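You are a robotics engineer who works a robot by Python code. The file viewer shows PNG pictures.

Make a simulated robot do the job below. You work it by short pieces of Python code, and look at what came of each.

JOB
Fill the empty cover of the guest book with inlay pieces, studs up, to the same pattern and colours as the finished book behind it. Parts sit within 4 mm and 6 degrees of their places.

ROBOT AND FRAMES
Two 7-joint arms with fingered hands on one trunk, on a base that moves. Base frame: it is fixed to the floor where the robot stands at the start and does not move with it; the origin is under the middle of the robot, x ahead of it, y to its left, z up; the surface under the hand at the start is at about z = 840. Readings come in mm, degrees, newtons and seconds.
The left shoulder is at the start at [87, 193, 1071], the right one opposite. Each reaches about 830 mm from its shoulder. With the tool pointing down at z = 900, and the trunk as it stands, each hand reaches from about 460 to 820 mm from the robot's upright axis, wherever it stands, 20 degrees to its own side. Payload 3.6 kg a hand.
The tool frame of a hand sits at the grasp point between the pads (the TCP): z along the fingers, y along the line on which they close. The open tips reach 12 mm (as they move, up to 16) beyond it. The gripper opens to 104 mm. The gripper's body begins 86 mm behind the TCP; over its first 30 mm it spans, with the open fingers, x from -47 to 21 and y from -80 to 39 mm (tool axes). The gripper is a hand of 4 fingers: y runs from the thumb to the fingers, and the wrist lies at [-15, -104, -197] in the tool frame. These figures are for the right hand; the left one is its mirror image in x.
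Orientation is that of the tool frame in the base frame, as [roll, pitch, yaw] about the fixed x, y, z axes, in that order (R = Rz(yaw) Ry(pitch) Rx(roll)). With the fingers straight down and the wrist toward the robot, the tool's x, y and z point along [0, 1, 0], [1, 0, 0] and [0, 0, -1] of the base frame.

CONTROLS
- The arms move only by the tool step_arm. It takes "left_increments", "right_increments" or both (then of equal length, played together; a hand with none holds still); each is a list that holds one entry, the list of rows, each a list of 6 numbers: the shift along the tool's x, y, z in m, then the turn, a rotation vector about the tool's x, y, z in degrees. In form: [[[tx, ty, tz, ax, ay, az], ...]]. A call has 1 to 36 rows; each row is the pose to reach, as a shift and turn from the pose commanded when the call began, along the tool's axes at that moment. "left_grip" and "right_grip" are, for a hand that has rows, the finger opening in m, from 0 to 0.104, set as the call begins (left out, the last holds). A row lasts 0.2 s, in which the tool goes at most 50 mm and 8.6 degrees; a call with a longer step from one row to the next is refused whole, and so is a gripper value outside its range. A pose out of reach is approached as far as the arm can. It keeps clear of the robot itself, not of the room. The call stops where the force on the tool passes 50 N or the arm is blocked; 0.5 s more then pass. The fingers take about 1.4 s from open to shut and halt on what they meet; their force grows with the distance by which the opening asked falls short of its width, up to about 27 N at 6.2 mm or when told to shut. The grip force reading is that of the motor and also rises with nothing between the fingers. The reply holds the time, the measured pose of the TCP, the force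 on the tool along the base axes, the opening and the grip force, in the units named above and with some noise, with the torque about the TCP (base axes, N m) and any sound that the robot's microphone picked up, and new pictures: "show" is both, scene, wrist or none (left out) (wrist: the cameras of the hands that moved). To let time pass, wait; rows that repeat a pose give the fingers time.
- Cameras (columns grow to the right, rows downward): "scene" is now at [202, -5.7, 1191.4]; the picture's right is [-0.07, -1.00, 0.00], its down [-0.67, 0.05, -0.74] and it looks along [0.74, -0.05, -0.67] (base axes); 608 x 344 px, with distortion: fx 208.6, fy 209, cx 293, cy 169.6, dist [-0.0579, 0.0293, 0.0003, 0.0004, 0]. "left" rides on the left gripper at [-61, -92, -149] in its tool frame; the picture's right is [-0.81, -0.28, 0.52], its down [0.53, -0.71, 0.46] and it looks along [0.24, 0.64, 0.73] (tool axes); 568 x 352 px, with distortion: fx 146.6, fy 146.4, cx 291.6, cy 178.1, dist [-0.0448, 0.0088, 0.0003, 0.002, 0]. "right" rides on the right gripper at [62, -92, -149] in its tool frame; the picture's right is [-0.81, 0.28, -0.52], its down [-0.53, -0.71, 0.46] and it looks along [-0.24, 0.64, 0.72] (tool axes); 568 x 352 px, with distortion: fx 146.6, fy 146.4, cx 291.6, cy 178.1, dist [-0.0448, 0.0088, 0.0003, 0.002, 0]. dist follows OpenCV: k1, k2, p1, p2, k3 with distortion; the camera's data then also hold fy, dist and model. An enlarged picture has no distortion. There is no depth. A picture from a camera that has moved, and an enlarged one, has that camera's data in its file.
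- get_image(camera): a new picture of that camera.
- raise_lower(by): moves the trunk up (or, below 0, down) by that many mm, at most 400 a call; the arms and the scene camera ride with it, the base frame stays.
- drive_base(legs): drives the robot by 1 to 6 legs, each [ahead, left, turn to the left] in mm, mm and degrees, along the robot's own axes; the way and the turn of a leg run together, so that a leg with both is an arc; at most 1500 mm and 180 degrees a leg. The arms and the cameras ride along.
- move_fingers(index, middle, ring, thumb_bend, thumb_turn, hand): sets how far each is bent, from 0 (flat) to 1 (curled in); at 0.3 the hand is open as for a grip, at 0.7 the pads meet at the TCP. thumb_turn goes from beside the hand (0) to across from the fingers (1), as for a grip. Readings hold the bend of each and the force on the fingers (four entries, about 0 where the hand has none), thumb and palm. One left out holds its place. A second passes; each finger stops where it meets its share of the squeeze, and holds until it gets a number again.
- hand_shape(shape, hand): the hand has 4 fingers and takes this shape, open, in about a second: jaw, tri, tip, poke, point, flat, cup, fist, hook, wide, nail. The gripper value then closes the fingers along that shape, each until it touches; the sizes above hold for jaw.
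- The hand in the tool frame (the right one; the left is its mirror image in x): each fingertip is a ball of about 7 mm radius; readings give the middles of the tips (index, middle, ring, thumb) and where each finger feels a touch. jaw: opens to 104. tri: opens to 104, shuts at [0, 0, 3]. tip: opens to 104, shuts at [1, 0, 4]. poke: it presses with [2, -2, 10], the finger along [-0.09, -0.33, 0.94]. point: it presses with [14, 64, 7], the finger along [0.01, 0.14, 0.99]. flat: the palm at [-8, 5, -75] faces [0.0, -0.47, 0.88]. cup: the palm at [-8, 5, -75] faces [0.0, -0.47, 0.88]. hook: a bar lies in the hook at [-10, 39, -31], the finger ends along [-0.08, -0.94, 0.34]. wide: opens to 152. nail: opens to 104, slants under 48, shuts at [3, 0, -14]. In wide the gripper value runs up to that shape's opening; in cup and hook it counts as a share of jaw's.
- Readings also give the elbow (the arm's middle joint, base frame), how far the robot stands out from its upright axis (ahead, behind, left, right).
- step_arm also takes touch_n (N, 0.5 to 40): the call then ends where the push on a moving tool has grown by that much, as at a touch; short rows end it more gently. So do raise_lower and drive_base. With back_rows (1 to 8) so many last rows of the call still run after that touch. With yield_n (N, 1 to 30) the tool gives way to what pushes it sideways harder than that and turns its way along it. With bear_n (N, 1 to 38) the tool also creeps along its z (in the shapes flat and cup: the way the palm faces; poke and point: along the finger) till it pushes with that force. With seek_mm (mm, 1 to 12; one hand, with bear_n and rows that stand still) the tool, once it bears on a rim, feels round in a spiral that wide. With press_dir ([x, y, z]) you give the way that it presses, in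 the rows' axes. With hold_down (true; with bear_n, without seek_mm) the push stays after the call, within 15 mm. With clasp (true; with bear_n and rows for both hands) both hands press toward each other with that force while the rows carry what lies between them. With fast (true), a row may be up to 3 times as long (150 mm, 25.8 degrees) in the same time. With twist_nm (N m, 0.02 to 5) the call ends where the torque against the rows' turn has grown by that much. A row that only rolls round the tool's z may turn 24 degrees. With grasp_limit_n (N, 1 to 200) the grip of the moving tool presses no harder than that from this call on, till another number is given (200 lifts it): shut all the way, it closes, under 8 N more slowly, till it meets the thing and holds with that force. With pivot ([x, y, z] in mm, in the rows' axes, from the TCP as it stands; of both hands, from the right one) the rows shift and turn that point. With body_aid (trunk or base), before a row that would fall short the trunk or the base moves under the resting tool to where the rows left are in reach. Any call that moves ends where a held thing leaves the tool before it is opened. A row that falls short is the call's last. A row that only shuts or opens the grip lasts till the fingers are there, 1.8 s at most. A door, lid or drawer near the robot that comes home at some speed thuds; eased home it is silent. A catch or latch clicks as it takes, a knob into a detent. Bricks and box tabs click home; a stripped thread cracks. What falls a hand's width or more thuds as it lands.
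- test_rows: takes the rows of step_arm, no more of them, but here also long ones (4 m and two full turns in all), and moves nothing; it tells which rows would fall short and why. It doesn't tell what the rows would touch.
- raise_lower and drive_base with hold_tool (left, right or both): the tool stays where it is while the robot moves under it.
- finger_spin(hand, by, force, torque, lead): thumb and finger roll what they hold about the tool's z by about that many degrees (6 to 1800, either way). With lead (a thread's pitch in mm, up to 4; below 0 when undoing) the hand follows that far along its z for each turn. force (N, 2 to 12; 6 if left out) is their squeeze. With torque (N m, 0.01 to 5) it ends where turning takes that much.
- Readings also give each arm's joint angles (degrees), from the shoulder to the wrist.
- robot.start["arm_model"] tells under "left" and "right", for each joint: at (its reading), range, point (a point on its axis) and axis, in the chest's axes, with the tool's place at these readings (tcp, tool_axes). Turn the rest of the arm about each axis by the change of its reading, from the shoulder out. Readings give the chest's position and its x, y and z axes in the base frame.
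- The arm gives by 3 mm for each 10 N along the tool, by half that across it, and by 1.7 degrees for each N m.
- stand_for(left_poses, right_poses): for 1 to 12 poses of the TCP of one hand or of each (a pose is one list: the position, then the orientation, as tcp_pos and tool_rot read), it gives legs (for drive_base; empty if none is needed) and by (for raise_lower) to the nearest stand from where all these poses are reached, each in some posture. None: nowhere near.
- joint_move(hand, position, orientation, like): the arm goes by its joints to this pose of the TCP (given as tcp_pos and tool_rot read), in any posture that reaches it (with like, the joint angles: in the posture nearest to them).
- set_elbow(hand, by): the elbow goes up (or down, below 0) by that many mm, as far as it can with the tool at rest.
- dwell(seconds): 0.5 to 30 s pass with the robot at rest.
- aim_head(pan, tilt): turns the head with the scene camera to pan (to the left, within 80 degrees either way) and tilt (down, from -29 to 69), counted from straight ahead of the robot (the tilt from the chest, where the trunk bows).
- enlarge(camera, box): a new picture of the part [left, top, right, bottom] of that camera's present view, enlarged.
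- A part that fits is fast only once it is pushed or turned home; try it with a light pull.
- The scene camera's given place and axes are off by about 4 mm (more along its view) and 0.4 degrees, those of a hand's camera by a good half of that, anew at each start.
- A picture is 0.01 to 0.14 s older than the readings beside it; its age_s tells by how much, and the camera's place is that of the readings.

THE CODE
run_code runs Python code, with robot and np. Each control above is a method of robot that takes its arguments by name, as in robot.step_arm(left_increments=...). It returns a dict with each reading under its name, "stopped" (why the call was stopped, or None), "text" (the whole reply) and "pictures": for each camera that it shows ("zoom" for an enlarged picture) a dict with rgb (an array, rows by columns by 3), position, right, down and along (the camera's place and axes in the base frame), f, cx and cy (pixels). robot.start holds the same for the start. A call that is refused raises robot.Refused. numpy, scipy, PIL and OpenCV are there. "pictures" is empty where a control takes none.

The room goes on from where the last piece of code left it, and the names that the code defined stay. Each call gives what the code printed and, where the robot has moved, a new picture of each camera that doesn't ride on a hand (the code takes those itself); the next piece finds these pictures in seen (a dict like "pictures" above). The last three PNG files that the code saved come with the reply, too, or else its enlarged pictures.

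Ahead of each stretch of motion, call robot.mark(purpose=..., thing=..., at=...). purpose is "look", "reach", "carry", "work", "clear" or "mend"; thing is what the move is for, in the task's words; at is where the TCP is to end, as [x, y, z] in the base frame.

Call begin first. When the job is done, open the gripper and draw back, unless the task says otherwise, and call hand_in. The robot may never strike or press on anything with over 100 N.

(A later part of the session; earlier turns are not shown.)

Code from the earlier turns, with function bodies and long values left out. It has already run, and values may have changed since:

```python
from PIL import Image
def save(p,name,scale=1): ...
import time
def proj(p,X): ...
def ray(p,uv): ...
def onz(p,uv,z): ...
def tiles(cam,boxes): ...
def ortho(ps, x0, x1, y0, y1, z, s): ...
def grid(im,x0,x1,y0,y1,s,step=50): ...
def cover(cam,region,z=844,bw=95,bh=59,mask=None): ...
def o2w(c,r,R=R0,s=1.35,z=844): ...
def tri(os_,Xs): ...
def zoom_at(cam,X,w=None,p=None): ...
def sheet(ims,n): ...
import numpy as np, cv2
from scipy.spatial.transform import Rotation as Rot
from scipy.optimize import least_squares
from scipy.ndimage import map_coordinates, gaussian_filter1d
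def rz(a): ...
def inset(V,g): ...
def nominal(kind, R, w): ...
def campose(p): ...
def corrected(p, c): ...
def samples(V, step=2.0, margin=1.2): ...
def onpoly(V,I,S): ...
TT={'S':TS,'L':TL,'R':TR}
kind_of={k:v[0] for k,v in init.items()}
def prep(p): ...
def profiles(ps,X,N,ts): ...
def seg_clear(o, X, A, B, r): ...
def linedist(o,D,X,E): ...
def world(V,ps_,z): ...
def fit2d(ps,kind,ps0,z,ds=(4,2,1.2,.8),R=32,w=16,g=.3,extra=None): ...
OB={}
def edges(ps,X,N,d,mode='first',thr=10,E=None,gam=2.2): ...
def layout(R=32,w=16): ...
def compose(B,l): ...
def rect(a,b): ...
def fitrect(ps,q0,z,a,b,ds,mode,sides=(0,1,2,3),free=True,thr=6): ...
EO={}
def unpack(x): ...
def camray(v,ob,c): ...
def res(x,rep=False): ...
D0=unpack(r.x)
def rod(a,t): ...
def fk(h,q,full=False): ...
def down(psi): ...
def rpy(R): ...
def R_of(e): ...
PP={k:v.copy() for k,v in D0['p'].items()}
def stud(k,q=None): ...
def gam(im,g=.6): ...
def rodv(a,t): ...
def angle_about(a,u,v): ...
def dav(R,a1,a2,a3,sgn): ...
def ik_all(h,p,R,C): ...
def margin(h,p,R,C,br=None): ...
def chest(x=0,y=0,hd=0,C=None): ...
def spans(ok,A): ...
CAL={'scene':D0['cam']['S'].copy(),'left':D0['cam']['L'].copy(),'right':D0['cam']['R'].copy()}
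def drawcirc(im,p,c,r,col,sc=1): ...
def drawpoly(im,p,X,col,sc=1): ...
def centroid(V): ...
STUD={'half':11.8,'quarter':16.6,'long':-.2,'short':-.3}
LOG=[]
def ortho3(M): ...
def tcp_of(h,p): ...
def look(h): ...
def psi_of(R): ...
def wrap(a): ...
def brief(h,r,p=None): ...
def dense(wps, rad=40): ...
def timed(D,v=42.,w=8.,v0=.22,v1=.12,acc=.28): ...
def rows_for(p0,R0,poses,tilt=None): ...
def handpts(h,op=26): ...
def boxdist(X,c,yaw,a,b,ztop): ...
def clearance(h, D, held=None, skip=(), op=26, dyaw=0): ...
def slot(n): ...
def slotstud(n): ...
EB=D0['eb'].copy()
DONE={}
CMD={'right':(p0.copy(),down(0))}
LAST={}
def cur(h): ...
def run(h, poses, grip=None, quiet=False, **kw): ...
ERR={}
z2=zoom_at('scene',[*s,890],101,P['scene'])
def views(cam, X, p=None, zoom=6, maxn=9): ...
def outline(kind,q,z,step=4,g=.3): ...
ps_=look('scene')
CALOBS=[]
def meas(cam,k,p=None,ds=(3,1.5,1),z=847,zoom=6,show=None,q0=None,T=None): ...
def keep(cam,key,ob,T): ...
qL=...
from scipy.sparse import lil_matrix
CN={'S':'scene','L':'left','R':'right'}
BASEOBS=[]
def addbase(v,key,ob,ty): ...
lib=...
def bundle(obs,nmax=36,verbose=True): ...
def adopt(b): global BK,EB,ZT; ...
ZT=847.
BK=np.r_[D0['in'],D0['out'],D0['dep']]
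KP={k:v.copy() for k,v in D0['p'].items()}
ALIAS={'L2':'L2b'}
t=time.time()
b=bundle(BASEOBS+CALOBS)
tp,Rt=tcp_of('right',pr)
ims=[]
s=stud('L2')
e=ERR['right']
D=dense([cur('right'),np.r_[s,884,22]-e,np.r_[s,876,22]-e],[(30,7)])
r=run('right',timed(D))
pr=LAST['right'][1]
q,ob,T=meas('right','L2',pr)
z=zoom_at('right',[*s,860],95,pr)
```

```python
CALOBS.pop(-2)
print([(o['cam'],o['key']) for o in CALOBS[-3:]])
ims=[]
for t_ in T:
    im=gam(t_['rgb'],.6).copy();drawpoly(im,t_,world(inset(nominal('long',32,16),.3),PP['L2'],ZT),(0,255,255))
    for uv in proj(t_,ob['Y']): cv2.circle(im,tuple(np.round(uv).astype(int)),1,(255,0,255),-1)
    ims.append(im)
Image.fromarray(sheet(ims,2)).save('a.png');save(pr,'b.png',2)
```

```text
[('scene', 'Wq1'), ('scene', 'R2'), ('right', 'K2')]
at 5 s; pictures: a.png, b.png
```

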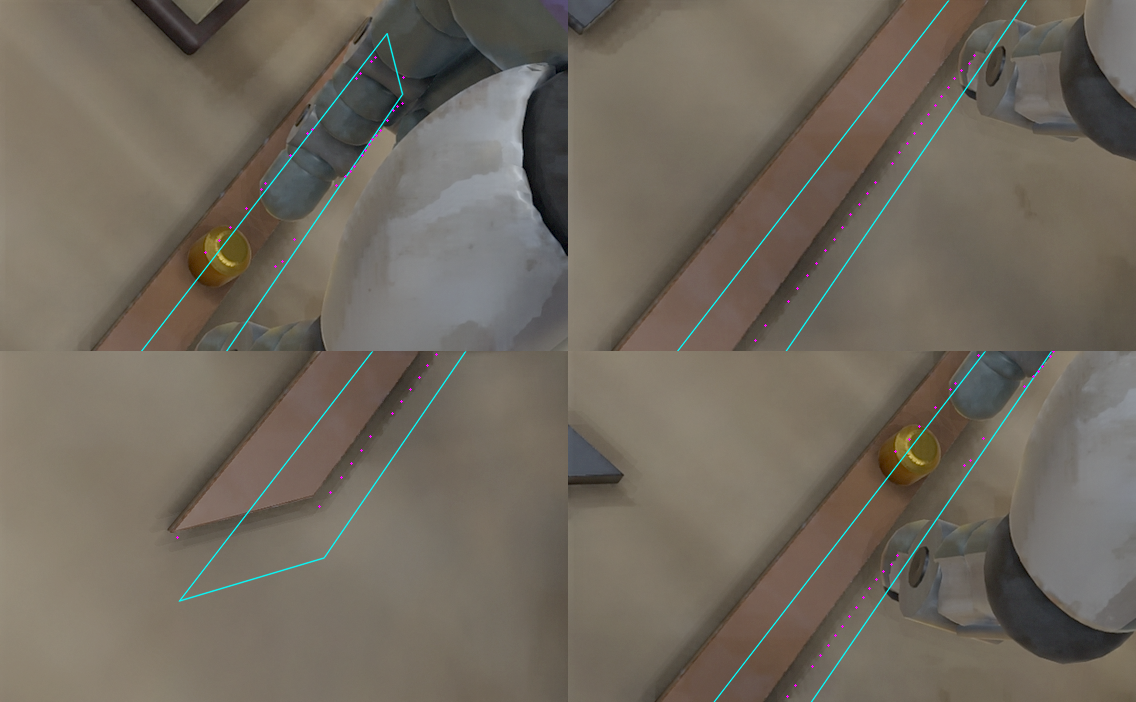

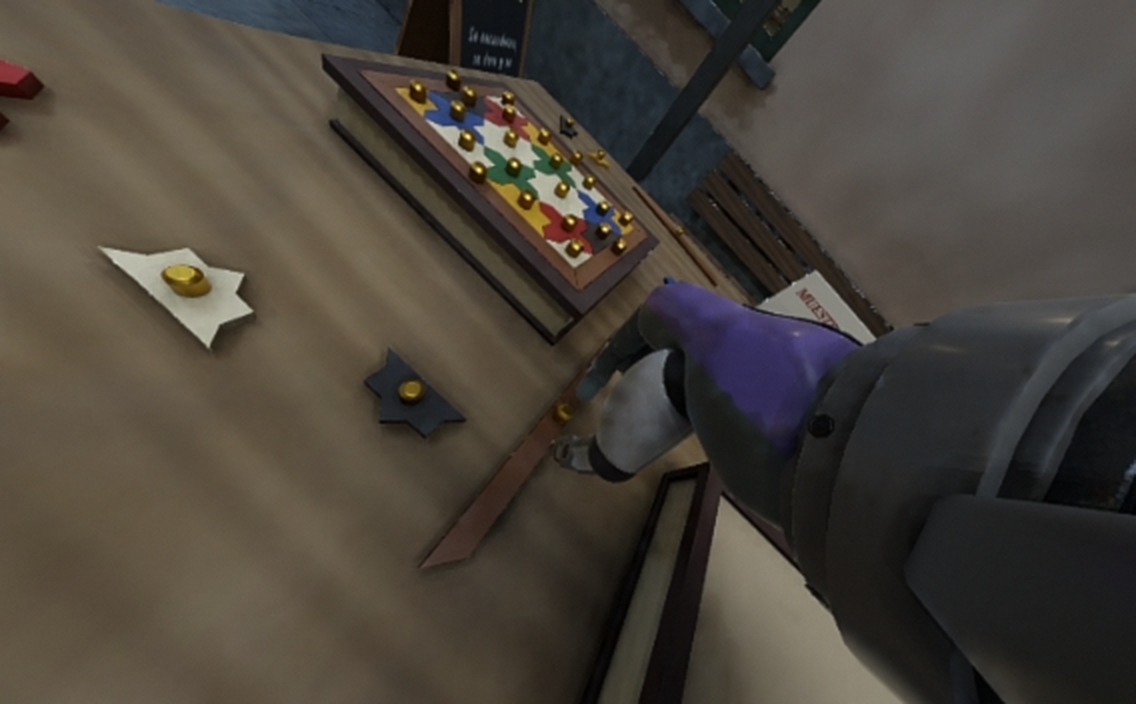

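```python
lib=r'''
def handclear(h,p,X,op,tp=None,grow=1.):
    # True where the hand h (pose tp) does not hide X from the camera p
    t,R=tp;y=op/2+7.3;sx=1 if h=='right' else -1;o=np.asarray(p['position']);ok=np.ones(len(X),bool)
    caps=[((0,y,4.4),(2,y+17,-16),8),((2,y+17,-16),(5,y+26,-42),10.5),((5,y+26,-42),(6,38,-80),13),
          ((0,-y,3.5),(0,-y-12,-12),9),((0,-y-12,-12),(0,-y-26,-34),10.5),((0,-y-24,-40),(0,-42,-80),17),
          ((-10,-3,-46),(-10,25,-34),10),((-27,-7,-54),(-27,22,-40),10),((-10,25,-34),(-10,35,-70),11),((-12,25,-90),(-15,-100,-190),34)]
    for a,b,r in caps:
        ok&=seg_clear(o,X,t+R@(np.array(a)*[sx,1,1]),t+R@(np.array(b)*[sx,1,1]),r+grow)
    return ok
def coarse(ps,kind,q0,z,rng=14,arng=8,vis=None,s=2.5):
    h=int((125 if kind in('long','short') else 40)+rng);x,y=q0[:2]
    im=ortho(ps,x-h,x+h,y-h,y+h,z,s);valid=cv2.erode((im.max(-1)>0).astype(np.uint8),np.ones((9,9),np.uint8))
    f=cv2.GaussianBlur(np.log(im.astype(np.float32)+12),(0,0),1);m=f.mean(-1,keepdims=True);f=np.concatenate([(f-m)*2.5,m],-1)
    gy=np.gradient(f,axis=0)*valid[...,None];gx=np.gradient(f,axis=1)*valid[...,None]
    V=inset(nominal(kind,32,16),.3);I,S=samples(V,2 if len(V)>4 else 4);wt=np.where(np.isin(I,(0,2))&(len(V)==4),3.,1.)
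    n_=int(rng*s);dd=np.array([[a,b] for a in range(-n_,n_+1) for b in range(-n_,n_+1)]);best=(-1,)
    for a in q0[2]+np.arange(-arng,arng+.01,.5 if len(V)==4 else 2):
        X,E=onpoly(world(V,[x,y,a],z),I,S);n=np.c_[E[:,1],-E[:,0]];u=vis(X) if vis else np.ones(len(X),bool)
        r=np.clip(np.round((x+h-X[u,0])*s-.5).astype(int)[None]+dd[:,:1],0,im.shape[0]-1);c=np.clip(np.round((y+h-X[u,1])*s-.5).astype(int)[None]+dd[:,1:],0,im.shape[1]-1)
        g=np.linalg.norm(gy[r,c]*n[None,u,:1]+gx[r,c]*n[None,u,1:],axis=-1);sc=(np.sqrt(g)*wt[u]).sum(1)/wt[u].sum();j=sc.argmax()
        if sc[j]>best[0]: best=(sc[j],np.array([x-dd[j,0]/s,y-dd[j,1]/s,a]))
    return best[1]
def fitp(ps,kind,q0,z,ds=(1.6,1.0,.8),vis=None,g=.3,thr=6):
    V=inset(nominal(kind,32,16),g);I,S=samples(V,1.2 if len(V)>4 else 2);q=np.array(q0,float);o=np.asarray(ps[0]['position'])
    for d in ds:
        X,E=onpoly(world(V,q,z),I,S);N=np.c_[E[:,1],-E[:,0],0*E[:,0]];s0=world(np.array([[STUD.get(kind,0),0]]),q,z)[0]
        ok=seg_clear(o,X,s0+[0,0,2],s0+[0,0,8],7.2)
        if vis: ok&=vis(X)
        nv=ok.sum();T,Sg=edges(ps,X,N,d,E=E,thr=thr);ok&=np.isfinite(T)
        if ok.sum()<10: return q,None
        Y=(X+N*T[:,None])[ok]
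        def f(v):
            X,E=onpoly(world(V,v,z),I[ok],S[ok]);return np.r_[(Y[:,0]-X[:,0])*E[:,1]-(Y[:,1]-X[:,1])*E[:,0],(v-q0)*.02]
        r=least_squares(f,q,loss='cauchy',f_scale=max(.15,d/6));q=r.x
    e=r.fun[:-3];good=abs(e)<.4
    if good.sum()<8: return q,None
    return q,dict(Y=Y[good],I=I[ok][good],S=S[ok][good],frac=good.sum()/nv,n=good.sum(),rms=np.sqrt(np.mean(e[good]**2)),mean=e[good].mean())
def overlay(T,polys,pts=None,name='a.png',g=.65):
    ims=[]
    for t_ in T:
        im=gam(t_['rgb'],g).copy()
        for X in polys: drawpoly(im,t_,X,(0,255,255))
        if pts is not None and len(pts):
            for uv in proj(t_,pts):
                if np.isfinite(uv).all() and abs(uv).max()<1e4: cv2.circle(im,tuple(np.round(uv).astype(int)),1,(255,0,255),-1)
        ims.append(im)
    Image.fromarray(sheet(ims,min(len(ims),2 if len(ims)<5 else 3))).save(name)
def shape(k): return inset(nominal(kind_of[k],32,16),.3)
def visfn(h,p):
    r,pw=LAST[h];tp=tcp_of(h,pw);return lambda X:handclear(h,p,X,r[h+'_opening'],tp)
'''
open('lib11.py','w').write(lib);exec(lib)
vis=visfn('right',T[0])
q=coarse(T,'long',PP['L2'],ZT,14,3,vis);print(q)
q,ob=fitp(T,'long',q,ZT,vis=vis);print(q,{k:v for k,v in ob.items() if k in('frac','n','rms','mean')})
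overlay(T,[world(shape('L2'),q,ZT)],ob['Y'])
```

```text
[522.69122147  -7.78234224 276.73753407]
[523.09977615  -8.00009088 276.64825714] {'frac': np.float64(0.9726027397260274), 'n': np.int64(142), 'rms': np.float64(0.16778384236868413), 'mean': np.float64(-0.11556934793777704)}
at 5 s; pictures: a.png
```

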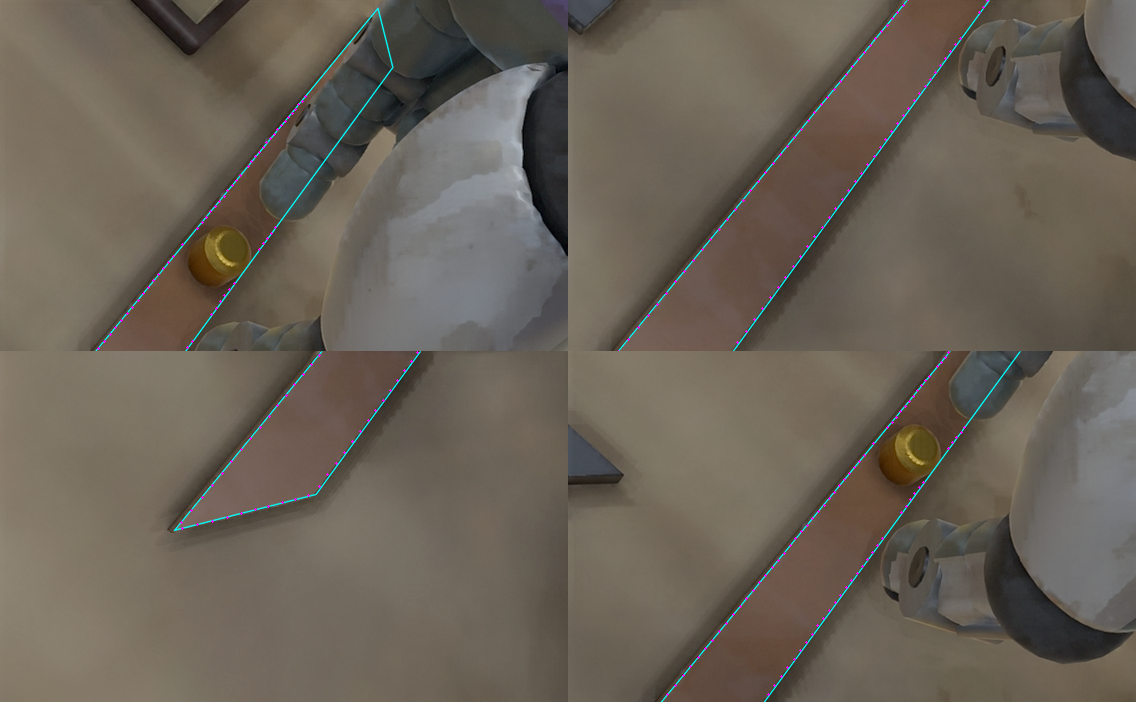

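```python
CALOBS=[o for o in CALOBS if o['key']!='L2b'];keep('right','L2c',ob,T);KP['L2c']=q.copy();ALIAS['L2']='L2c'
q_,ob_,T_=meas('right','Wh2',pr);keep('right','Wh2',ob_,T_)
b=bundle(BASEOBS+CALOBS);adopt(b);print(PP['L2'])
s=stud('L2');e=ERR['right'];zg=ZT+12.0
robot.mark(purpose='reach',thing='long brown inlay strip',at=[float(s[0]),float(s[1]),float(zg)])
D=dense([cur('right'),np.r_[s,871,22]-e,np.r_[s,zg,22]-e],[(6,5)]);rows=timed(D,v=5,v0=.8,v1=.4,acc=.5);print(rows.round(1))
r=run('right',rows,touch_n=3);pr=LAST['right'][1]
T=views('right',outline('long',PP['L2'],ZT)[lambda_ if False else slice(None)],pr);vis=visfn('right',T[0])
q,ob=fitp(T,'long',PP['L2'],ZT,vis=vis);print(q,q-PP['L2'],{k:v for k,v in ob.items() if k in('frac','n','rms','mean')})
tp,Rt=tcp_of('right',pr);print('stud in tool',(np.r_[stud('L2',q),ZT]-tp)@Rt)
overlay(T,[world(shape('L2'),q,ZT)],ob['Y'])
```

```text
right Wh2 [398.92 156.85   6.16] d [-0.95  0.99  0.03] frac 0.89 rms 0.08 mean 0.07 2
scene [-0.29  2.99 -1.56  0.04 -0.56 -0.55]
left [-4.56  7.1   0.27 -0.55 -0.31 -0.6 ]
right [-4.79 -3.74 -1.1   0.54 -0.23 -0.68]
zt 846.81 eb [ 490.81 -232.71    7.48  890.1 ] bk [ 80.24 112.35  93.66 125.49   5.56] rms 0.132
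[522.7411709   -2.40061486 277.57330668]
[[519.4 -12.6 873.9  22.2]
 [520.9  -8.4 872.5  22.2]
 [522.2  -4.8 869.9  22.2]
 [522.6  -3.7 865.6  22.2]
 [522.6  -3.7 861.5  22.2]
 [522.6  -3.7 858.8  22.2]]
6.2s tcp [522.94  -2.09 858.74] psi 22.46 tilt [0.19 0.07] read [523.4, -2.2, 858.2] F [-0.5, -0.7, 0.5] open 28.5 gf 0.1 ff [0.0, 0.0, 0.1, 0.1, 0.5, 0.0] q [109, 31, -75, 115, -131, 81, -122] | right_touch: [None, None, None, [3.7, -24.2, 11.5]] | right joints allow a turn about the tool's z of: [320.0, -40.0]
   err [ 0.29  1.57 -0.1   0.23] tips [0.0, 21.4, 4.4] [0.1, -22.1, 2.8] chest [69.6, 1.0, 1082.7]
[522.97164244  -3.25655022 277.61548343] [ 0.23047153 -0.85593536  0.04217674] {'frac': np.float64(0.765625), 'n': np.int64(98), 'rms': np.float64(0.1967082094835687), 'mean': np.float64(-0.11696957205628829)}
stud in tool [-0.89483955 -0.40604039 11.93168097]
at 6 s; pictures: scene, a.png
```

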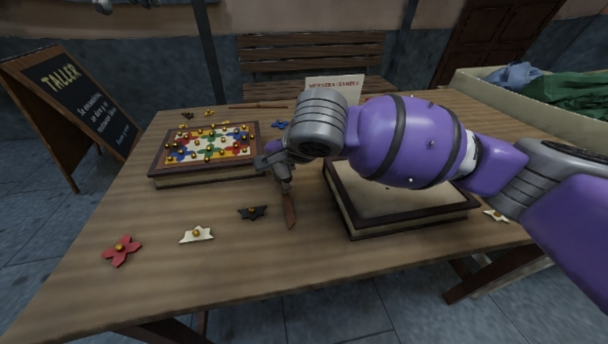

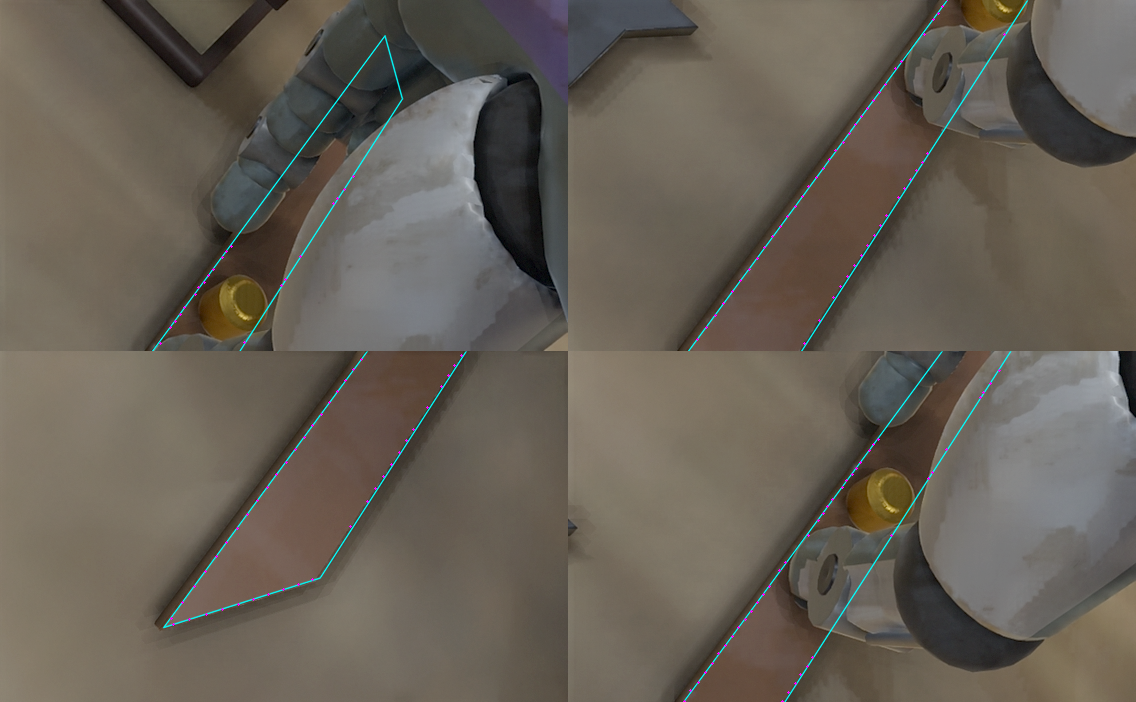

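```python
obsA=[o for o in CALOBS if o['cam']=='scene']
for c,v in zip(('scene','left','right'),'SLR'): CAL[c]=D0['cam'][v].copy()
KP={k:v.copy() for k,v in D0['p'].items()};EB=D0['eb'].copy();ZT=847.;ALIAS={}
bA=bundle(BASEOBS);adopt(bA)
PP['L2']=np.array([523.1,-8,276.65])
def recal(T,cam):
    out=[]
    for t_ in T:
        z=dict(t_);z['position']=t_['raw'][0];z['right'],z['down'],z['along']=t_['raw'][1].T;out.append(corrected(z,CAL[cam]))
    return out
def ballfit(p,uv0,r0,a0,a1):
    a=np.radians(np.arange(a0,a1,4.));rs=np.arange(r0-7,r0+7,.1);c=np.array(uv0,float)
    for it in range(3):
        U=(c[0]+np.cos(a)[:,None]*rs).astype(np.float32);V=(c[1]+np.sin(a)[:,None]*rs).astype(np.float32)
        C=cv2.remap(prep(p),U,V,cv2.INTER_CUBIC);C=np.log(C+5);g=gaussian_filter1d(C[...,0]-C[...,2],6,axis=1,order=1);k=g.argmax(1)
        Q=c+np.c_[np.cos(a),np.sin(a)]*rs[k][:,None];r=least_squares(lambda v:np.linalg.norm(Q-v[:2],axis=1)-v[2],[*c,r0],loss='cauchy',f_scale=.5);c=r.x[:2];rs=np.arange(r.x[2]-4,r.x[2]+4,.1)
    return r.x,np.median(abs(r.fun))
T=recal(T,'right')
tp,Rt=tcp_of('right',pr);r=LAST['right'][0]
Xi=tp+Rt@np.array(r['right_fingertips'][0]);print('index predicted',proj(T[0],Xi),7*T[0]['f']/((Xi-T[0]['position'])@T[0]['along']))
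bf,e_=ballfit(T[0],(243,203),31,20,220);print(bf,e_)
vis=visfn('right',T[0]);q=coarse(T,'long',PP['L2'],ZT,6,2,vis);q,ob=fitp(T,'long',q,ZT,vis=vis);print(q,ob['frac'],ob['mean'])
print('stud in tool',(np.r_[stud('L2',q),ZT]-tp)@Rt)
d=ray(T[0],bf[:2])[0]@Rt;o=(T[0]['position']-tp)@Rt;print('index on x=0 plane',o+d*(0-o[0])/d[0],' on z=4.4',o+d*(4.4-o[2])/d[2])
for h,r_,(o,M),*cm in LOG:
    t_,R_=tcp_of(h,dict(position=o,right=M[:,0],down=M[:,1],along=M[:,2]));Rr_=R_of(r_[h+'_tool_rot']);C=(np.array(r_['chest position']),ortho3(np.array(r_['chest axes']).T));f_,Rf=fk(h,r_[h+'_joint angles'])
    print('read-cam',(r_[h+'_tcp_pos']-t_).round(2),Rot.from_matrix(Rr_@R_.T).as_rotvec(degrees=True).round(2),'fk-cam',(C[0]+C[1]@f_-t_).round(2),Rot.from_matrix(C[1]@Rf@R_.T).as_rotvec(degrees=True).round(2),'cam-cmd',(t_-cm[0][:3]).round(2) if cm else '')
```

```text
scene [ 2.98  1.82 -0.73  0.02  0.15  0.03]
left [-0.05  0.22  1.05 -0.09  0.17  0.01]
right [ 0.34 -0.5  -0.38  0.04  0.23 -0.08]
zt 846.08 eb [ 489.07 -241.73    6.6   889.57] bk [ 80.5  112.8   93.95 125.96   5.6 ] rms 0.102
index predicted [236.64388069 195.1037395 ] 30.891317824658994
[242.99498294 202.89619135  29.88657379] 0.5818004291365142
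[524.44839299 -11.25457821 276.74775109] 0.8454545454545455 -0.11376412081174428
stud in tool [-8.85091764 -2.0968684  12.65953425]
index on x=0 plane [ 0.         16.82603671 -0.63006706]  on z=4.4 [-2.08386836 20.49476146  4.4       ]
read-cam [-0.64  0.22 -0.05] [-0.04 -0.04  0.02] fk-cam [ 1.01  0.42 -0.87] [-0.11  0.13  0.07] cam-cmd 
read-cam [-0.02  0.71 -2.27] [0.06 0.06 0.02] fk-cam [ 0.59  0.46 -1.63] [ 0.16  0.09 -0.09] cam-cmd [0.28 0.55 0.77]
read-cam [ 0.84 -0.02 -0.8 ] [-0.06 -0.16  0.01] fk-cam [ 0.81  0.1  -1.46] [ 0.02 -0.08  0.01] cam-cmd [ 0.07  1.46 -0.03]
read-cam [ 0.46 -0.11 -0.54] [-0.08 -0.03 -0.16] fk-cam [ 1.31  0.78 -1.06] [-0.05  0.03 -0.15] cam-cmd [ 0.29  1.57 -0.1 ]
at 6 s; pictures: none, as the robot has not moved
```

```python
pr=look('right');print(tcp_of('right',pr)[0],pr['age_s'])
n0=len(CALOBS)
for k in ['K2','Wh2']:
    T_=views('right',outline(kind_of[k],PP[k],ZT),pr);q_=coarse(T_,kind_of[k],PP[k],ZT,5,2);q_,ob_=fitp(T_,kind_of[k],q_,ZT);print(k,(q_-PP[k]).round(2),ob_['frac'],ob_['mean']);keep('right',k,ob_,T_)
def resect(obs,cal0,prior=(3,.3),verbose=True):
    SH={k:inset(nominal(k,32,16),.34) for k in['star','half','quarter','cross','long','short']}
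    def f(c):
        out=[];Rc=Rot.from_rotvec(np.radians(c[3:6])).as_matrix()
        for o in obs:
            oo,M=o['raw'];X,E=onpoly(world(SH[kind_of[o['key']]],KP[o['key']],ZT),o['I'],o['S']);out.append(linedist(oo+M@c[:3],o['d']@(M@Rc).T,X,E))
        return np.concatenate(out+[(c-cal0)/np.repeat(prior,3)*.3])
    r=least_squares(f,cal0,loss='soft_l1',f_scale=.12);return r.x,np.sqrt(np.mean(r.fun[:-6]**2))
groups={}
for o in CALOBS:
    if o['key'] in KP: groups.setdefault((o['cam'],tuple(np.round(o['raw'][0],1))),[]).append(o)
for g,os_ in groups.items():
    c,rm=resect(os_,CAL[g[0]]);print(g,[o['key'] for o in os_],c.round(2),round(rm,3))
    for o in os_:
        oo,M=o['raw'];c=CAL[g[0]];D=o['d']@(M@Rot.from_rotvec(np.radians(c[3:])).as_matrix()).T;oo=oo+M@c[:3]
        r=least_squares(lambda v:linedist(oo,D,*onpoly(world(shape(o['key']),v[:3],v[3]),o['I'],o['S'])),np.r_[KP[o['key']],ZT],loss='soft_l1',f_scale=.12)
        r2=least_squares(lambda v:linedist(oo,D,*onpoly(world(shape(o['key']),v[:3],ZT),o['I'],o['S'])),KP[o['key']],loss='soft_l1',f_scale=.12)
        print('    ',o['key'],(r2.x-KP[o['key']]).round(2),'free z',(r.x-np.r_[KP[o['key']],ZT]).round(2))
```

```text
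[522.93787814  -2.08987022 858.74466692] 0.032
K2 [-0.03  0.28  0.2 ] 1.0 -0.06567151170192569
Wh2 [-0.42  0.35  0.05] 1.0 0.09496463691237146
('right', (np.float64(374.2), np.float64(-39.8), np.float64(1032.7))) ['K2', 'Wh2', 'Wq1'] [ 0.1   1.37 -0.17  0.11  0.1   0.14] 0.097
     K2 [1.3  1.04 0.17] free z [ 1.77  1.54  0.21 -1.01]
     Wh2 [0.89 0.75 0.1 ] free z [0.84 0.5  0.09 0.26]
     Wq1 [3.08 0.89 0.29] free z [2.11 0.81 0.32 0.65]
('scene', (np.float64(201.6), np.float64(-5.7), np.float64(1192.8))) ['K2', 'Wh2', 'Wq1', 'R2'] [ 2.9   1.7  -0.58  0.01  0.15  0.03] 0.093
     K2 [-0.07  0.02  0.14] free z [-0.49 -0.09  0.14  0.57]
     Wh2 [-0.14  0.01 -0.02] free z [ 0.01  0.12 -0.02 -0.24]
     Wq1 [-0.06 -0.02 -0.09] free z [ 0.64 -0.04 -0.1  -0.54]
     R2 [-0.07  0.08  0.04] free z [ 0.68  1.21  0.05 -1.37]
('right', (np.float64(409.7), np.float64(7.9), np.float64(1023.6))) ['K2', 'Wh2'] [-0.07  0.25 -0.62 -0.09  0.51 -0.07] 0.09
     K2 [0.29 1.24 0.15] free z [ 0.37  1.29  0.16 -0.25]
     Wh2 [-0.13  1.56  0.07] free z [-0.16  0.39  0.05  1.44]
('right', (np.float64(414.1), np.float64(19.5), np.float64(1007.0))) ['K2', 'Wh2'] [-0.42 -0.75 -0.88 -0.11  0.58 -0.07] 0.097
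     K2 [-0.02  0.25  0.19] free z [ 0.25  0.41  0.19 -0.9 ]
     Wh2 [-0.41  0.31  0.06] free z [-0.38 -0.62  0.07  1.13]
at 6 s; pictures: 179_zoom.png, 180_zoom.png, 181_zoom.png
```

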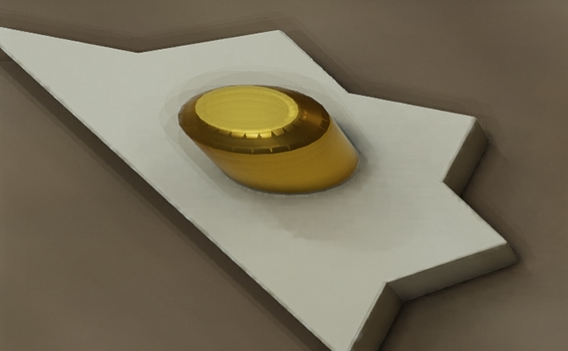

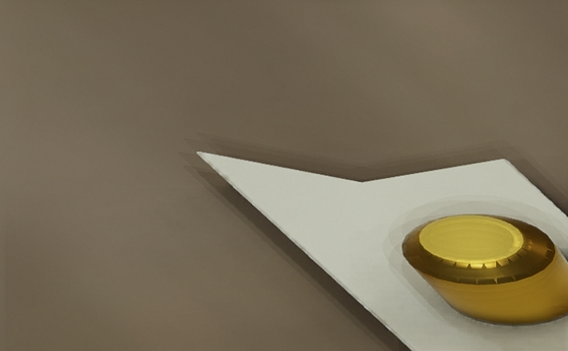

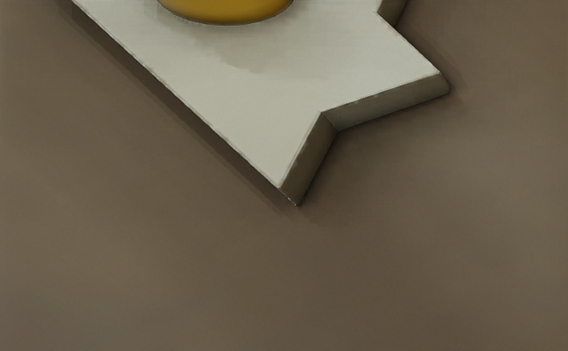

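```python
src=open('lib10.py').read().replace("out.append(x[:18]/np.repeat([2.5,.25,1.4,.14,1.4,.14],3)*.25)","out.append((x[:18]-PRI)/PSD*.25)")
open('lib10.py','w').write(src);exec(src)
PRI=np.zeros(18);PSD=np.repeat([2.5,.25,1.4,.14,1.4,.14],3);PRI[12:15]=[-1.06,-2.3,-1.4];PSD[12:15]=.1
bB=bundle(BASEOBS);adopt(bB);PP['L2']=np.array([523.1,-8,276.65])
T=recal(T,'right');print('index predicted',proj(T[0],Xi),bf)
vis=visfn('right',T[0]);q=coarse(T,'long',PP['L2'],ZT,6,2,vis);q,ob=fitp(T,'long',q,ZT,vis=vis);PP['L2']=q
st_=(np.r_[stud('L2',q),ZT]-tp)@Rt;print(q,'stud in tool',st_)
```

```text
scene [ 0.62  1.11 -1.21  0.02  0.16  0.04]
left [-2.4   0.84  1.18 -0.08  0.17  0.02]
right [-1.06 -2.3  -1.4   0.03  0.24 -0.07]
zt 846.95 eb [ 489.3  -239.42    6.59  890.44] bk [ 80.5  112.8   93.95 125.95   5.6 ] rms 0.102
index predicted [242.62178732 202.42801024] [242.99498294 202.89619135  29.88657379]
[523.77141412  -9.01357159 276.73708518] stud in tool [-6.52149938 -1.86308643 11.78545193]
at 6 s; pictures: none, as the robot has not moved
```

```python
s=stud('L2');c=cur('right');dv=np.r_[s-tp[:2],0,0]
robot.mark(purpose='reach',thing='long brown inlay strip',at=[float(s[0]),float(s[1]),859.3])
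rows=[c+dv*.25+[0,0,.8,0],c+dv*.7+[0,0,.8,0],c+dv+[0,0,.5,0]]
r=run('right',rows,show='wrist');pr=LAST['right'][1];print('same-time cam',tcp_of('right',r['pictures']['right'])[0].round(2),r['pictures']['right']['age_s'])
def studtool(h,k,z=None,rng=5,name='a.png',zoom=6):
    z=ZT if z is None else z;p=LAST[h][1];X=outline(kind_of[k],PP[k],z);pc=corrected(p,CAL[h]);vis=visfn(h,pc)
    T=views(h,X[vis(X)],p,zoom);q=coarse(T,kind_of[k],PP[k],z,rng,3 if kind_of[k] in('long','short') else 6,vis) if rng else PP[k]
    q,ob=fitp(T,kind_of[k],q,z,vis=vis);tp,Rt=tcp_of(h,p);st_=(np.r_[stud(k,q),z]-tp)@Rt
    print(k,q.round(2),'d',(q-PP[k]).round(2),'stud in tool',st_.round(2),'frac %.2f n %d mean %.2f'%(ob['frac'],ob['n'],ob['mean']))
    if name: overlay(T,[world(shape(k),q,z)],ob['Y'],name)
    return q,ob,T,st_
q,ob,T,st_=studtool('right','L2')
```

```text
7.2s tcp [521.81  -9.24 859.15] psi 22.47 tilt [ 0.22 -0.07] read [521.5, -10.3, 858.9] F [1.3, -0.2, 0.4] open 28.5 gf 0.1 ff [0.1, 0.0, 0.0, 0.0, 0.0, 0.1] q [109, 33, -75, 116, -130, 81, -122] | right joints allow a turn about the tool's z of: [320.0, -30.0]
   err [-1.64  1.15 -0.19  0.24] tips [0.0, 21.4, 4.4] [0.1, -22.1, 2.8] chest [69.6, 1.1, 1082.7]
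same-time cam [521.81  -9.24 859.15] 0.029
L2 [524.06  -9.52 276.85] d [ 0.29 -0.51  0.11] stud in tool [-0.9   1.98 12.21] frac 0.94 n 120 mean -0.11
at 7 s; pictures: scene, a.png
```

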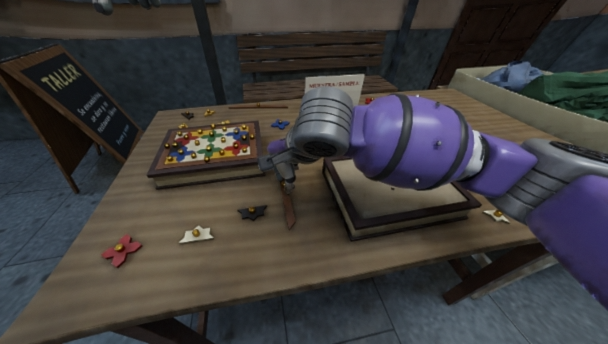

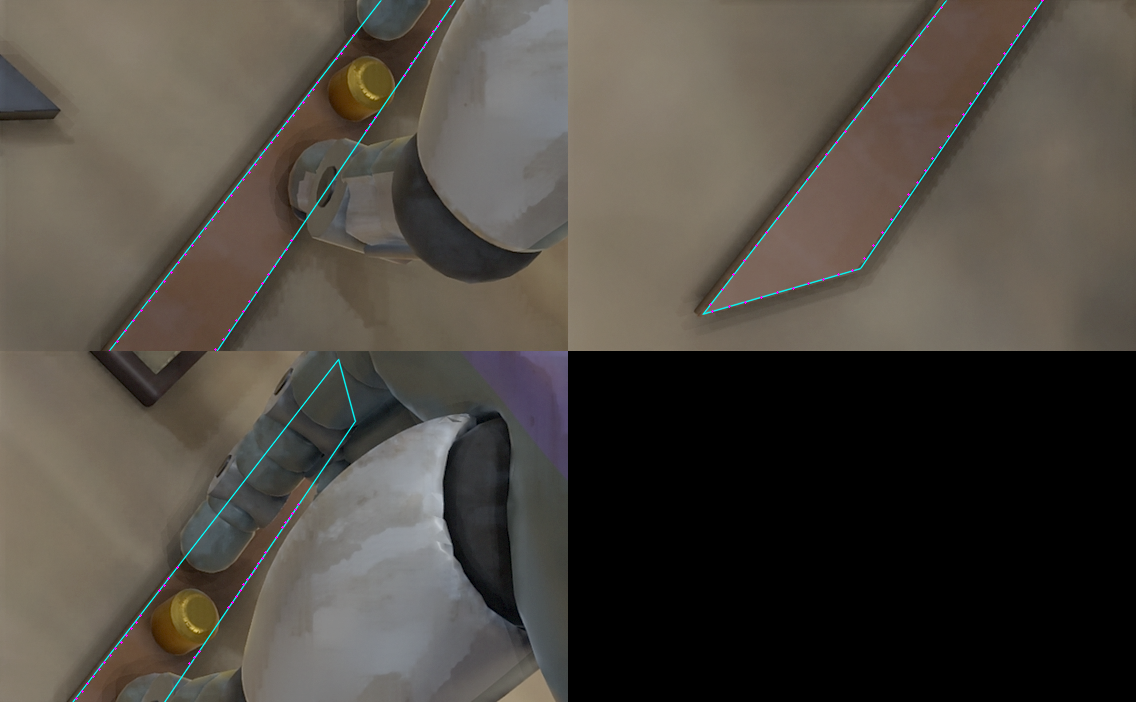

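```python
r=run('right',[cur('right')],grip=0,grasp_limit_n=10);print(r['right_touch'])
PP['L2']=q
q,ob,T,st_=studtool('right','L2')
for k in ['K2','Wh2']:
    T_=views('right',outline(kind_of[k],PP[k],ZT),LAST['right'][1]);q_=coarse(T_,kind_of[k],PP[k],ZT,3,0);q_,ob_=fitp(T_,kind_of[k],q_,ZT);print(k,(q_-PP[k]).round(2))
```

```text
9.4s tcp [521.86  -9.17 859.12] psi 22.47 tilt [ 0.2  -0.09] read [521.5, -10.3, 858.8] F [-0.6, -0.6, 0.1] open 0.1 gf 6.7 ff [0.1, 0.1, 0.1, 0.0, 0.0, 0.0] q [109, 33, -75, 116, -130, 81, -122] STOPPED: stopped in row 1 (right hand): the held thing left the tool; the commanded pose is now the measured one | left_mean force: [-0.03, 0.08, 0.19] | right_mean force: [-0.03, 0.18, -0.19] | right joints allow a turn about the tool's z of: [320.0, -30.0] | stopped in row 1 (right hand): the held thing left the tool; the commanded pose is now the measured one
   err [-1.64  1.15 -0.19  0.24] tips [0.4, 7.7, 4.1] [0.4, -6.3, 2.5] chest [69.6, 1.1, 1082.7]
Traceback (most recent call last):
  File "code33", line 2, in <module>
    r=run('right',[cur('right')],grip=0,grasp_limit_n=10);print(r['right_touch'])
                                                                ~^^^^^^^^^^^^^^^
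KeyError: 'right_touch'
at 9 s; pictures: scene
```

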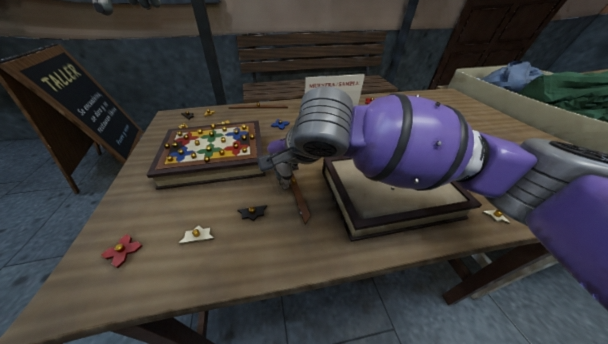

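```python
pr=LAST['right'][1];save(pr,'a.png',2)
z=zoom_at('right',[522,-9,855],95,pr);save(z,'b.png',1.6)
z2=zoom_at('scene',[500,-20,855],101,look('scene'));save(z2,'c.png',1.6)
print(LAST['right'][0]['text'])
```

```text
clock: 9.4
left_tcp_pos: [569.6, 186.5, 1173.6]
left_tool_rot: [-180.0, 0.0, 90.1]
left_force: [0.0, -0.7, -0.7]
left_mean force: [-0.03, 0.08, 0.19]
left_ft_torque: [0.02, 0.0, -0.01]
left_opening: 103.8
left_gripper_force: 0.1
left_shape: jaw
left_bend: [0.3, 0.3, 0.3, 0.3, 0.97]
left_finger forces: [0.0, 0.0, 0.0, 0.0, 0.0, 0.0]
left_fingertips: [[-6.5, 58.0, 2.8], [10.8, 58.8, 4.0], [28.4, 59.9, 0.3], [0.2, -59.0, 1.8]]
left_joint angles: [135.9, 33.0, -46.7, 84.9, 64.2, -114.7, 38.1]
left_elbow: [349.6, 346.7, 1147.1]
right_tcp_pos: [521.5, -10.3, 858.8]
right_tool_rot: [179.8, 0.2, 112.3]
right_force: [-0.6, -0.6, 0.1]
right_mean force: [-0.03, 0.18, -0.19]
right_ft_torque: [-0.02, 0.01, 0.0]
right_opening: 0.1
right_gripper_force: 6.7
right_shape: tip
right_bend: [0.67, 0.93, 0.95, 0.7, 1.0]
right_finger forces: [0.1, 0.1, 0.1, 0.0, 0.0, 0.0]
right_fingertips: [[0.4, 7.7, 4.1], [-9.0, -3.7, -47.0], [-25.3, -6.8, -54.7], [0.4, -6.3, 2.5]]
right_joint angles: [108.6, 32.6, -75.2, 115.7, -130.5, 81.0, -122.5]
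right_elbow: [357.6, -336.8, 1002.9]
right joints allow a turn about the tool's z of: [320.0, -30.0]
trunk travel left (down, up): [-301.0, 235.0]
robot x, y, heading: [-1.6, -0.2, 0.0]
stands out: [646.0, 284.0, 424.0, 403.0]
chest position: [69.6, 1.1, 1082.7]
chest axes: [[0.8273, 0.0, -0.5618], [0.0, 1.0, 0.0], [0.5618, 0.0, 0.8273]]
head pan, tilt: [-3.9, 42.4]
stopped in row 1 (right hand): the held thing left the tool; the commanded pose is now the measured one
at 9 s; pictures: a.png, b.png, c.png
```

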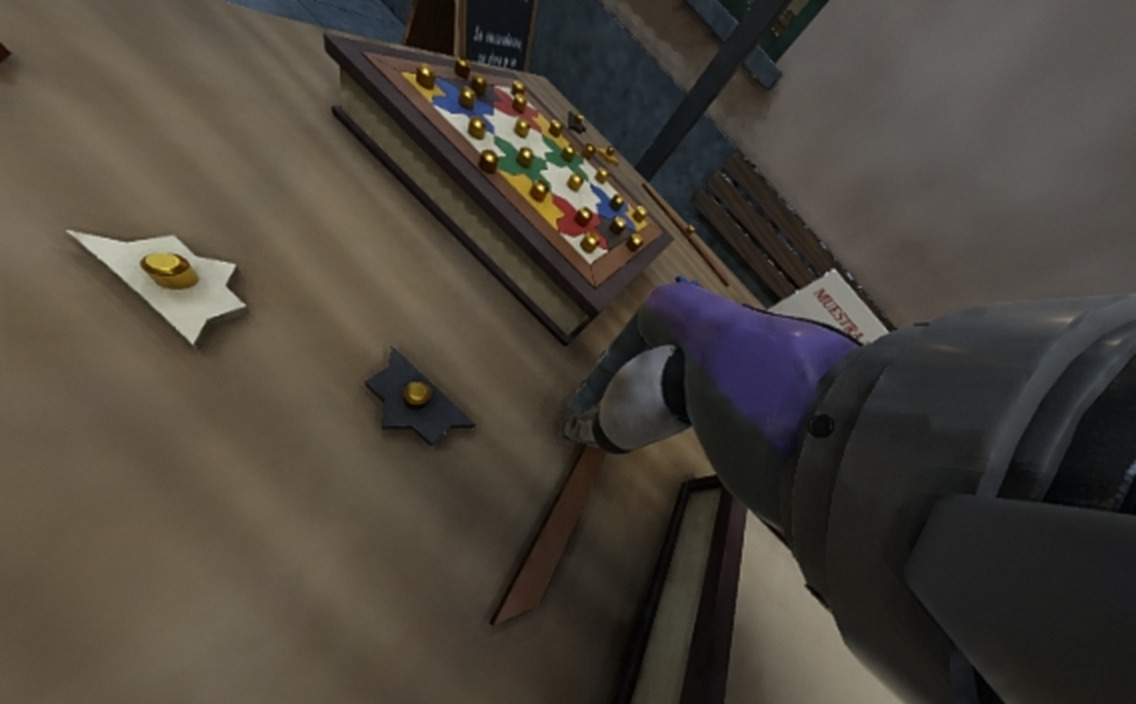

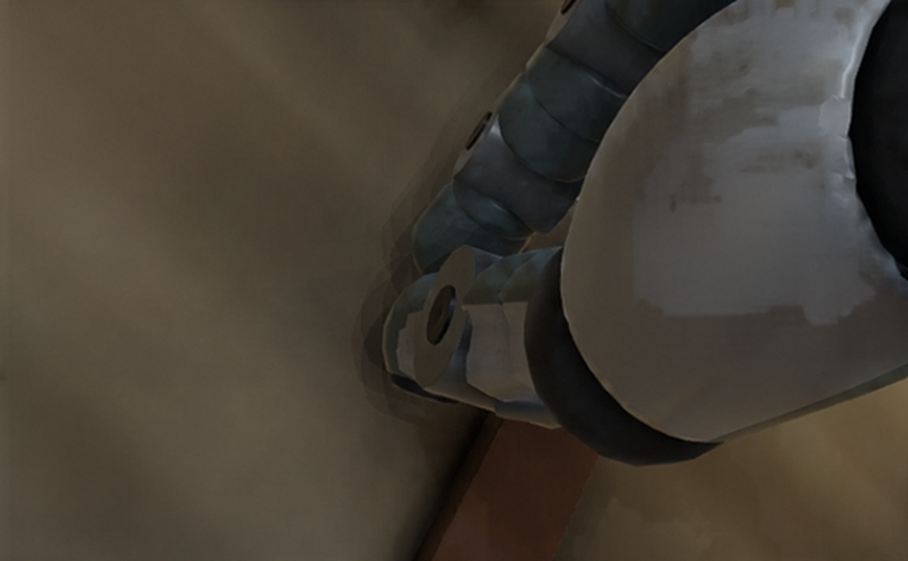

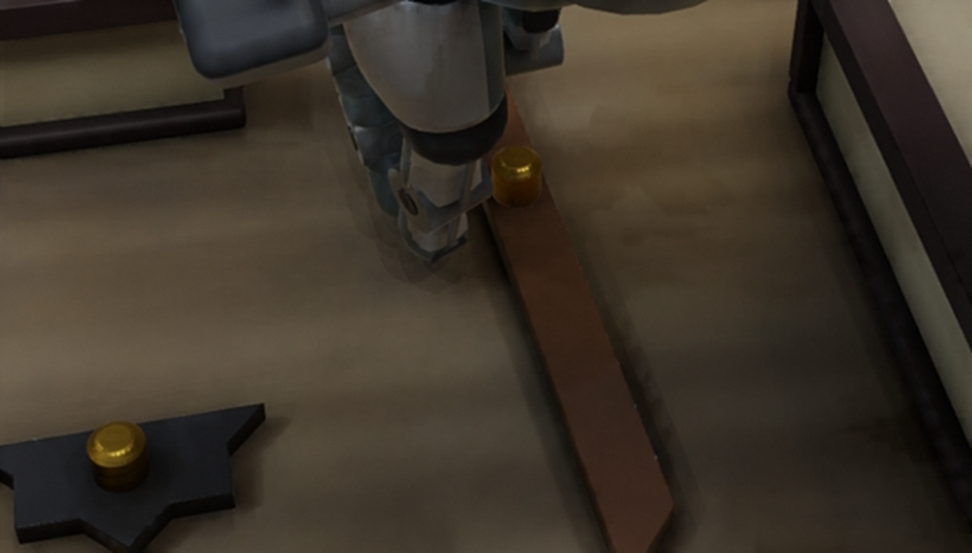

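```python
def run(h,poses,grip=None,quiet=False,**kw):
    p0,R0=CMD[h];rows=rows_for(p0,R0,poses);a={h+'_increments':[rows]}
    if grip is not None: a[h+'_grip']=grip/1000
    r=robot.step_arm(**a,**kw);p=look(h);t,R=tcp_of(h,p)
    if r['stopped'] and 'measured one' in r['stopped']: CMD[h]=(t.copy(),R.copy());ERR[h]=np.zeros(4)
    elif r['stopped']: CMD[h]=(t.copy(),R.copy());ERR[h]=np.zeros(4)
    else:
        CMD[h]=(np.array(poses[-1][:3],float),down(poses[-1][3]));ERR[h]=np.r_[t-CMD[h][0],wrap(psi_of(R)-poses[-1][3])]
    LAST[h]=(r,p);LOG.append((h,{k:v for k,v in r.items() if k!='pictures'},campose(p),np.array(poses[-1])))
    if not quiet: brief(h,r,p);print('   err',ERR[h].round(2),'tips',r[h+'_fingertips'],'chest',r['chest position'])
    return r
CMD['right']=tcp_of('right',pr);ERR['right']=np.zeros(4)
pc=corrected(z2,CAL['scene']);print(onz(pc,[(516/1.6,188/1.6),(673/1.6,510/1.6)],ZT))
q0=np.r_[onz(pc,[(516/1.6,188/1.6)],ZT)[0][:2],268]
Ts=views('scene',outline('long',q0,ZT));vs=visfn('right',Ts[0]);q=coarse(Ts,'long',q0,ZT,5,5,vs);q,ob=fitp(Ts,'long',q,ZT,vis=vs);print(q,ob['frac']);PP['L2']=q
s=stud('L2')
robot.mark(purpose='mend',thing='long brown inlay strip',at=[float(s[0]),float(s[1]),912])
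c=cur('right');D=dense([c,np.r_[c[:2],885,c[3]],np.r_[s,912,15]],[(10,15)])
print(clearance('right',D,op=0),clearance('right',[D[-1]],op=104))
r=run('right',timed(D))
r=robot.hand_shape(shape='tri',hand='right');p=look('right');LAST['right']=(r,p);brief('right',r,p);print(r['right_fingertips'],r['right_bend'])
```

```text
[[534.36597137 -31.59397583 846.95420592]
 [439.85955099 -57.25247838 846.95420592]]
[536.85090426 -34.39550446 274.92310079] 0.33663366336633666
{'hand': [('L2', 16.5, np.float64(0.0)), ('sample', 17.8, np.float64(0.0)), ('book', 63.1, np.float64(0.94))]} {'hand': [('sample', 45.2, np.float64(0.0)), ('book', 58.4, np.float64(0.0)), ('L2', 65.4, np.float64(0.0))]}
10.7s tcp [537.   -31.82 912.26] psi 15.17 tilt [-0.08  0.16] read [537.8, -31.6, 911.4] F [-0.1, -0.3, -0.6] open 0.1 gf 9.9 ff [0.0, 0.0, 0.1, 0.1, 0.0, 0.0] q [114, 33, -71, 114, -125, 88, -120] | right joints allow a turn about the tool's z of: [310.0, -40.0]
   err [0.16 2.38 0.26 0.17] tips [[5.9, 4.5, 4.5], [-9.3, -3.2, -58.8], [-24.6, -5.1, -65.0], [-0.8, -4.5, 3.0]] chest [69.7, 1.2, 1082.7]
11.6s tcp [536.82 -31.72 911.95] psi 15.23 tilt [-0.04  0.12] read [537.6, -31.6, 911.1] F [-0.7, -0.4, 0.9] open 95.2 gf 0.1 ff [0.1, 0.1, 0.1, 0.0, 0.0, 0.0] q [114, 33, -71, 114, -125, 88, -120]
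[[7.9, 55.3, 4.7], [-9.1, 54.6, 4.6], [-25.3, -5.5, -57.2], [-0.4, -52.6, 3.3]] [0.32, 0.34, 0.96, 0.34, 0.98]
at 12 s; pictures: scene, 195_zoom.png, 196_zoom.png
```

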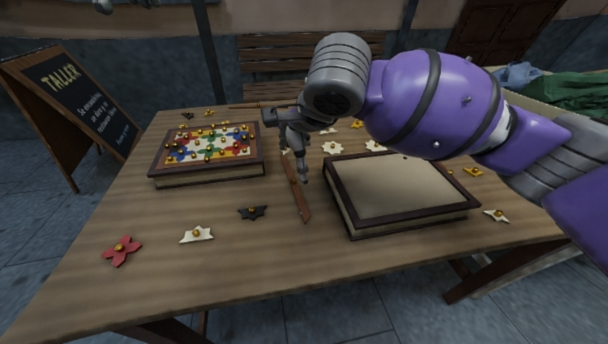

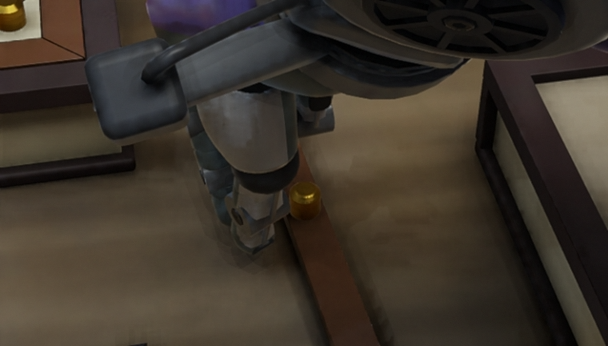

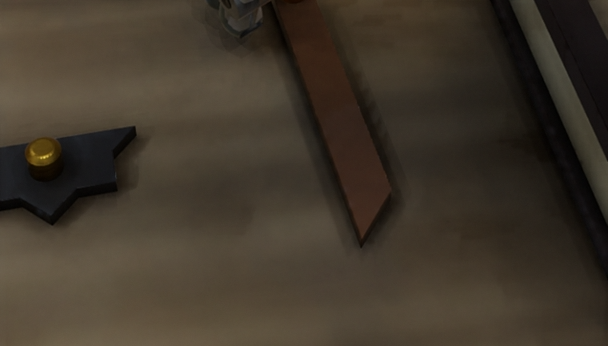

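```python
lib=r'''
def handcaps(op):
    y=op/2+7.3
    caps=[]
    for x in(8,-9): caps+=[((x,y,4.4),(x,y+17,-16),8),((x,y+17,-16),(x,y+26,-42),10),((x,y+26,-42),(x,38,-80),12)]
    caps+=[((0,-y,3.5),(0,-y-12,-12),8.5),((0,-y-12,-12),(0,-y-26,-34),10.5),((0,-y-24,-40),(0,-42,-80),17),
          ((-26,-6,-56),(-27,22,-40),10),((-27,22,-40),(-30,30,-75),11),((-12,25,-90),(-15,-100,-190),34)]
    return caps
def handclear(h,p,X,op,tp=None,grow=1.):
    t,R=tp;sx=1 if h=='right' else -1;o=np.asarray(p['position']);ok=np.ones(len(X),bool)
    for a,b,r in handcaps(op): ok&=seg_clear(o,X,t+R@(np.array(a)*[sx,1,1]),t+R@(np.array(b)*[sx,1,1]),r+grow)
    return ok
def handpts(h,op=26):
    caps=handcaps(op)[:-1]+[((x,-65,-101),(x,24,-101),15) for x in(-32,6)]+[((-15,-50,-130),(-15,-104,-197),48),((20,-85,-150),(62,-92,-152),24)]
    pts=np.array([[*(np.array(a)+(np.array(b)-np.array(a))*t),r-(1 if r<=8.5 else 0)] for a,b,r in caps for t in np.linspace(0,1,5)])
    if h=='left': pts[:,0]*=-1
    return pts
'''
open('lib12.py','w').write(lib);exec(lib)
PP['L2']=np.array([534.4,-31.6,284.5])
q,ob,T,st_=studtool('right','L2',rng=6);PP['L2']=q
if ob['frac']>.7:
    s=stud('L2');e=ERR['right'];PSI=25
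    robot.mark(purpose='mend',thing='long brown inlay strip',at=[float(s[0]),float(s[1]),859.3])
    print(clearance('right',[np.r_[s,859,PSI]],skip=['L2']))
    D=dense([cur('right'),np.r_[s,890,PSI]-e,np.r_[s,874,PSI]-e],[(15,10)])
    r=run('right',timed(D,v=10),grip=24)
    q,ob,T,st_=studtool('right','L2',rng=4);PP['L2']=q
```

```text
L2 [533.55 -31.55 281.33] d [-0.85  0.05 -3.17] stud in tool [ 1.08 -3.08 65.  ] frac 0.99 n 211 mean -0.12
{'hand': [('sample', 26.7, np.float64(0.0)), ('book', 44.9, np.float64(0.0)), ('Wq1', 73.2, np.float64(0.0))]}
18.0s tcp [533.67 -32.07 874.16] psi 24.69 tilt [ 0.07 -0.1 ] read [533.9, -32.6, 874.0] F [-0.1, 0.1, -0.2] open 23.5 gf 0.0 ff [0.1, 0.0, 0.1, 0.0, 0.0, 0.0] q [110, 36, -73, 115, -126, 78, -129] | right joints allow a turn about the tool's z of: [330.0, -30.0]
   err [ 0.32  1.66  0.42 -0.13] tips [[8.0, 18.6, 3.9], [-8.6, 18.7, 4.4], [-24.4, -6.7, -54.8], [0.4, -19.5, 3.0]] chest [69.7, 1.1, 1082.7]
L2 [533.89 -31.26 281.39] d [0.34 0.29 0.06] stud in tool [ 0.89  0.58 27.2 ] frac 0.98 n 120 mean -0.09
at 18 s; pictures: scene, a.png
```

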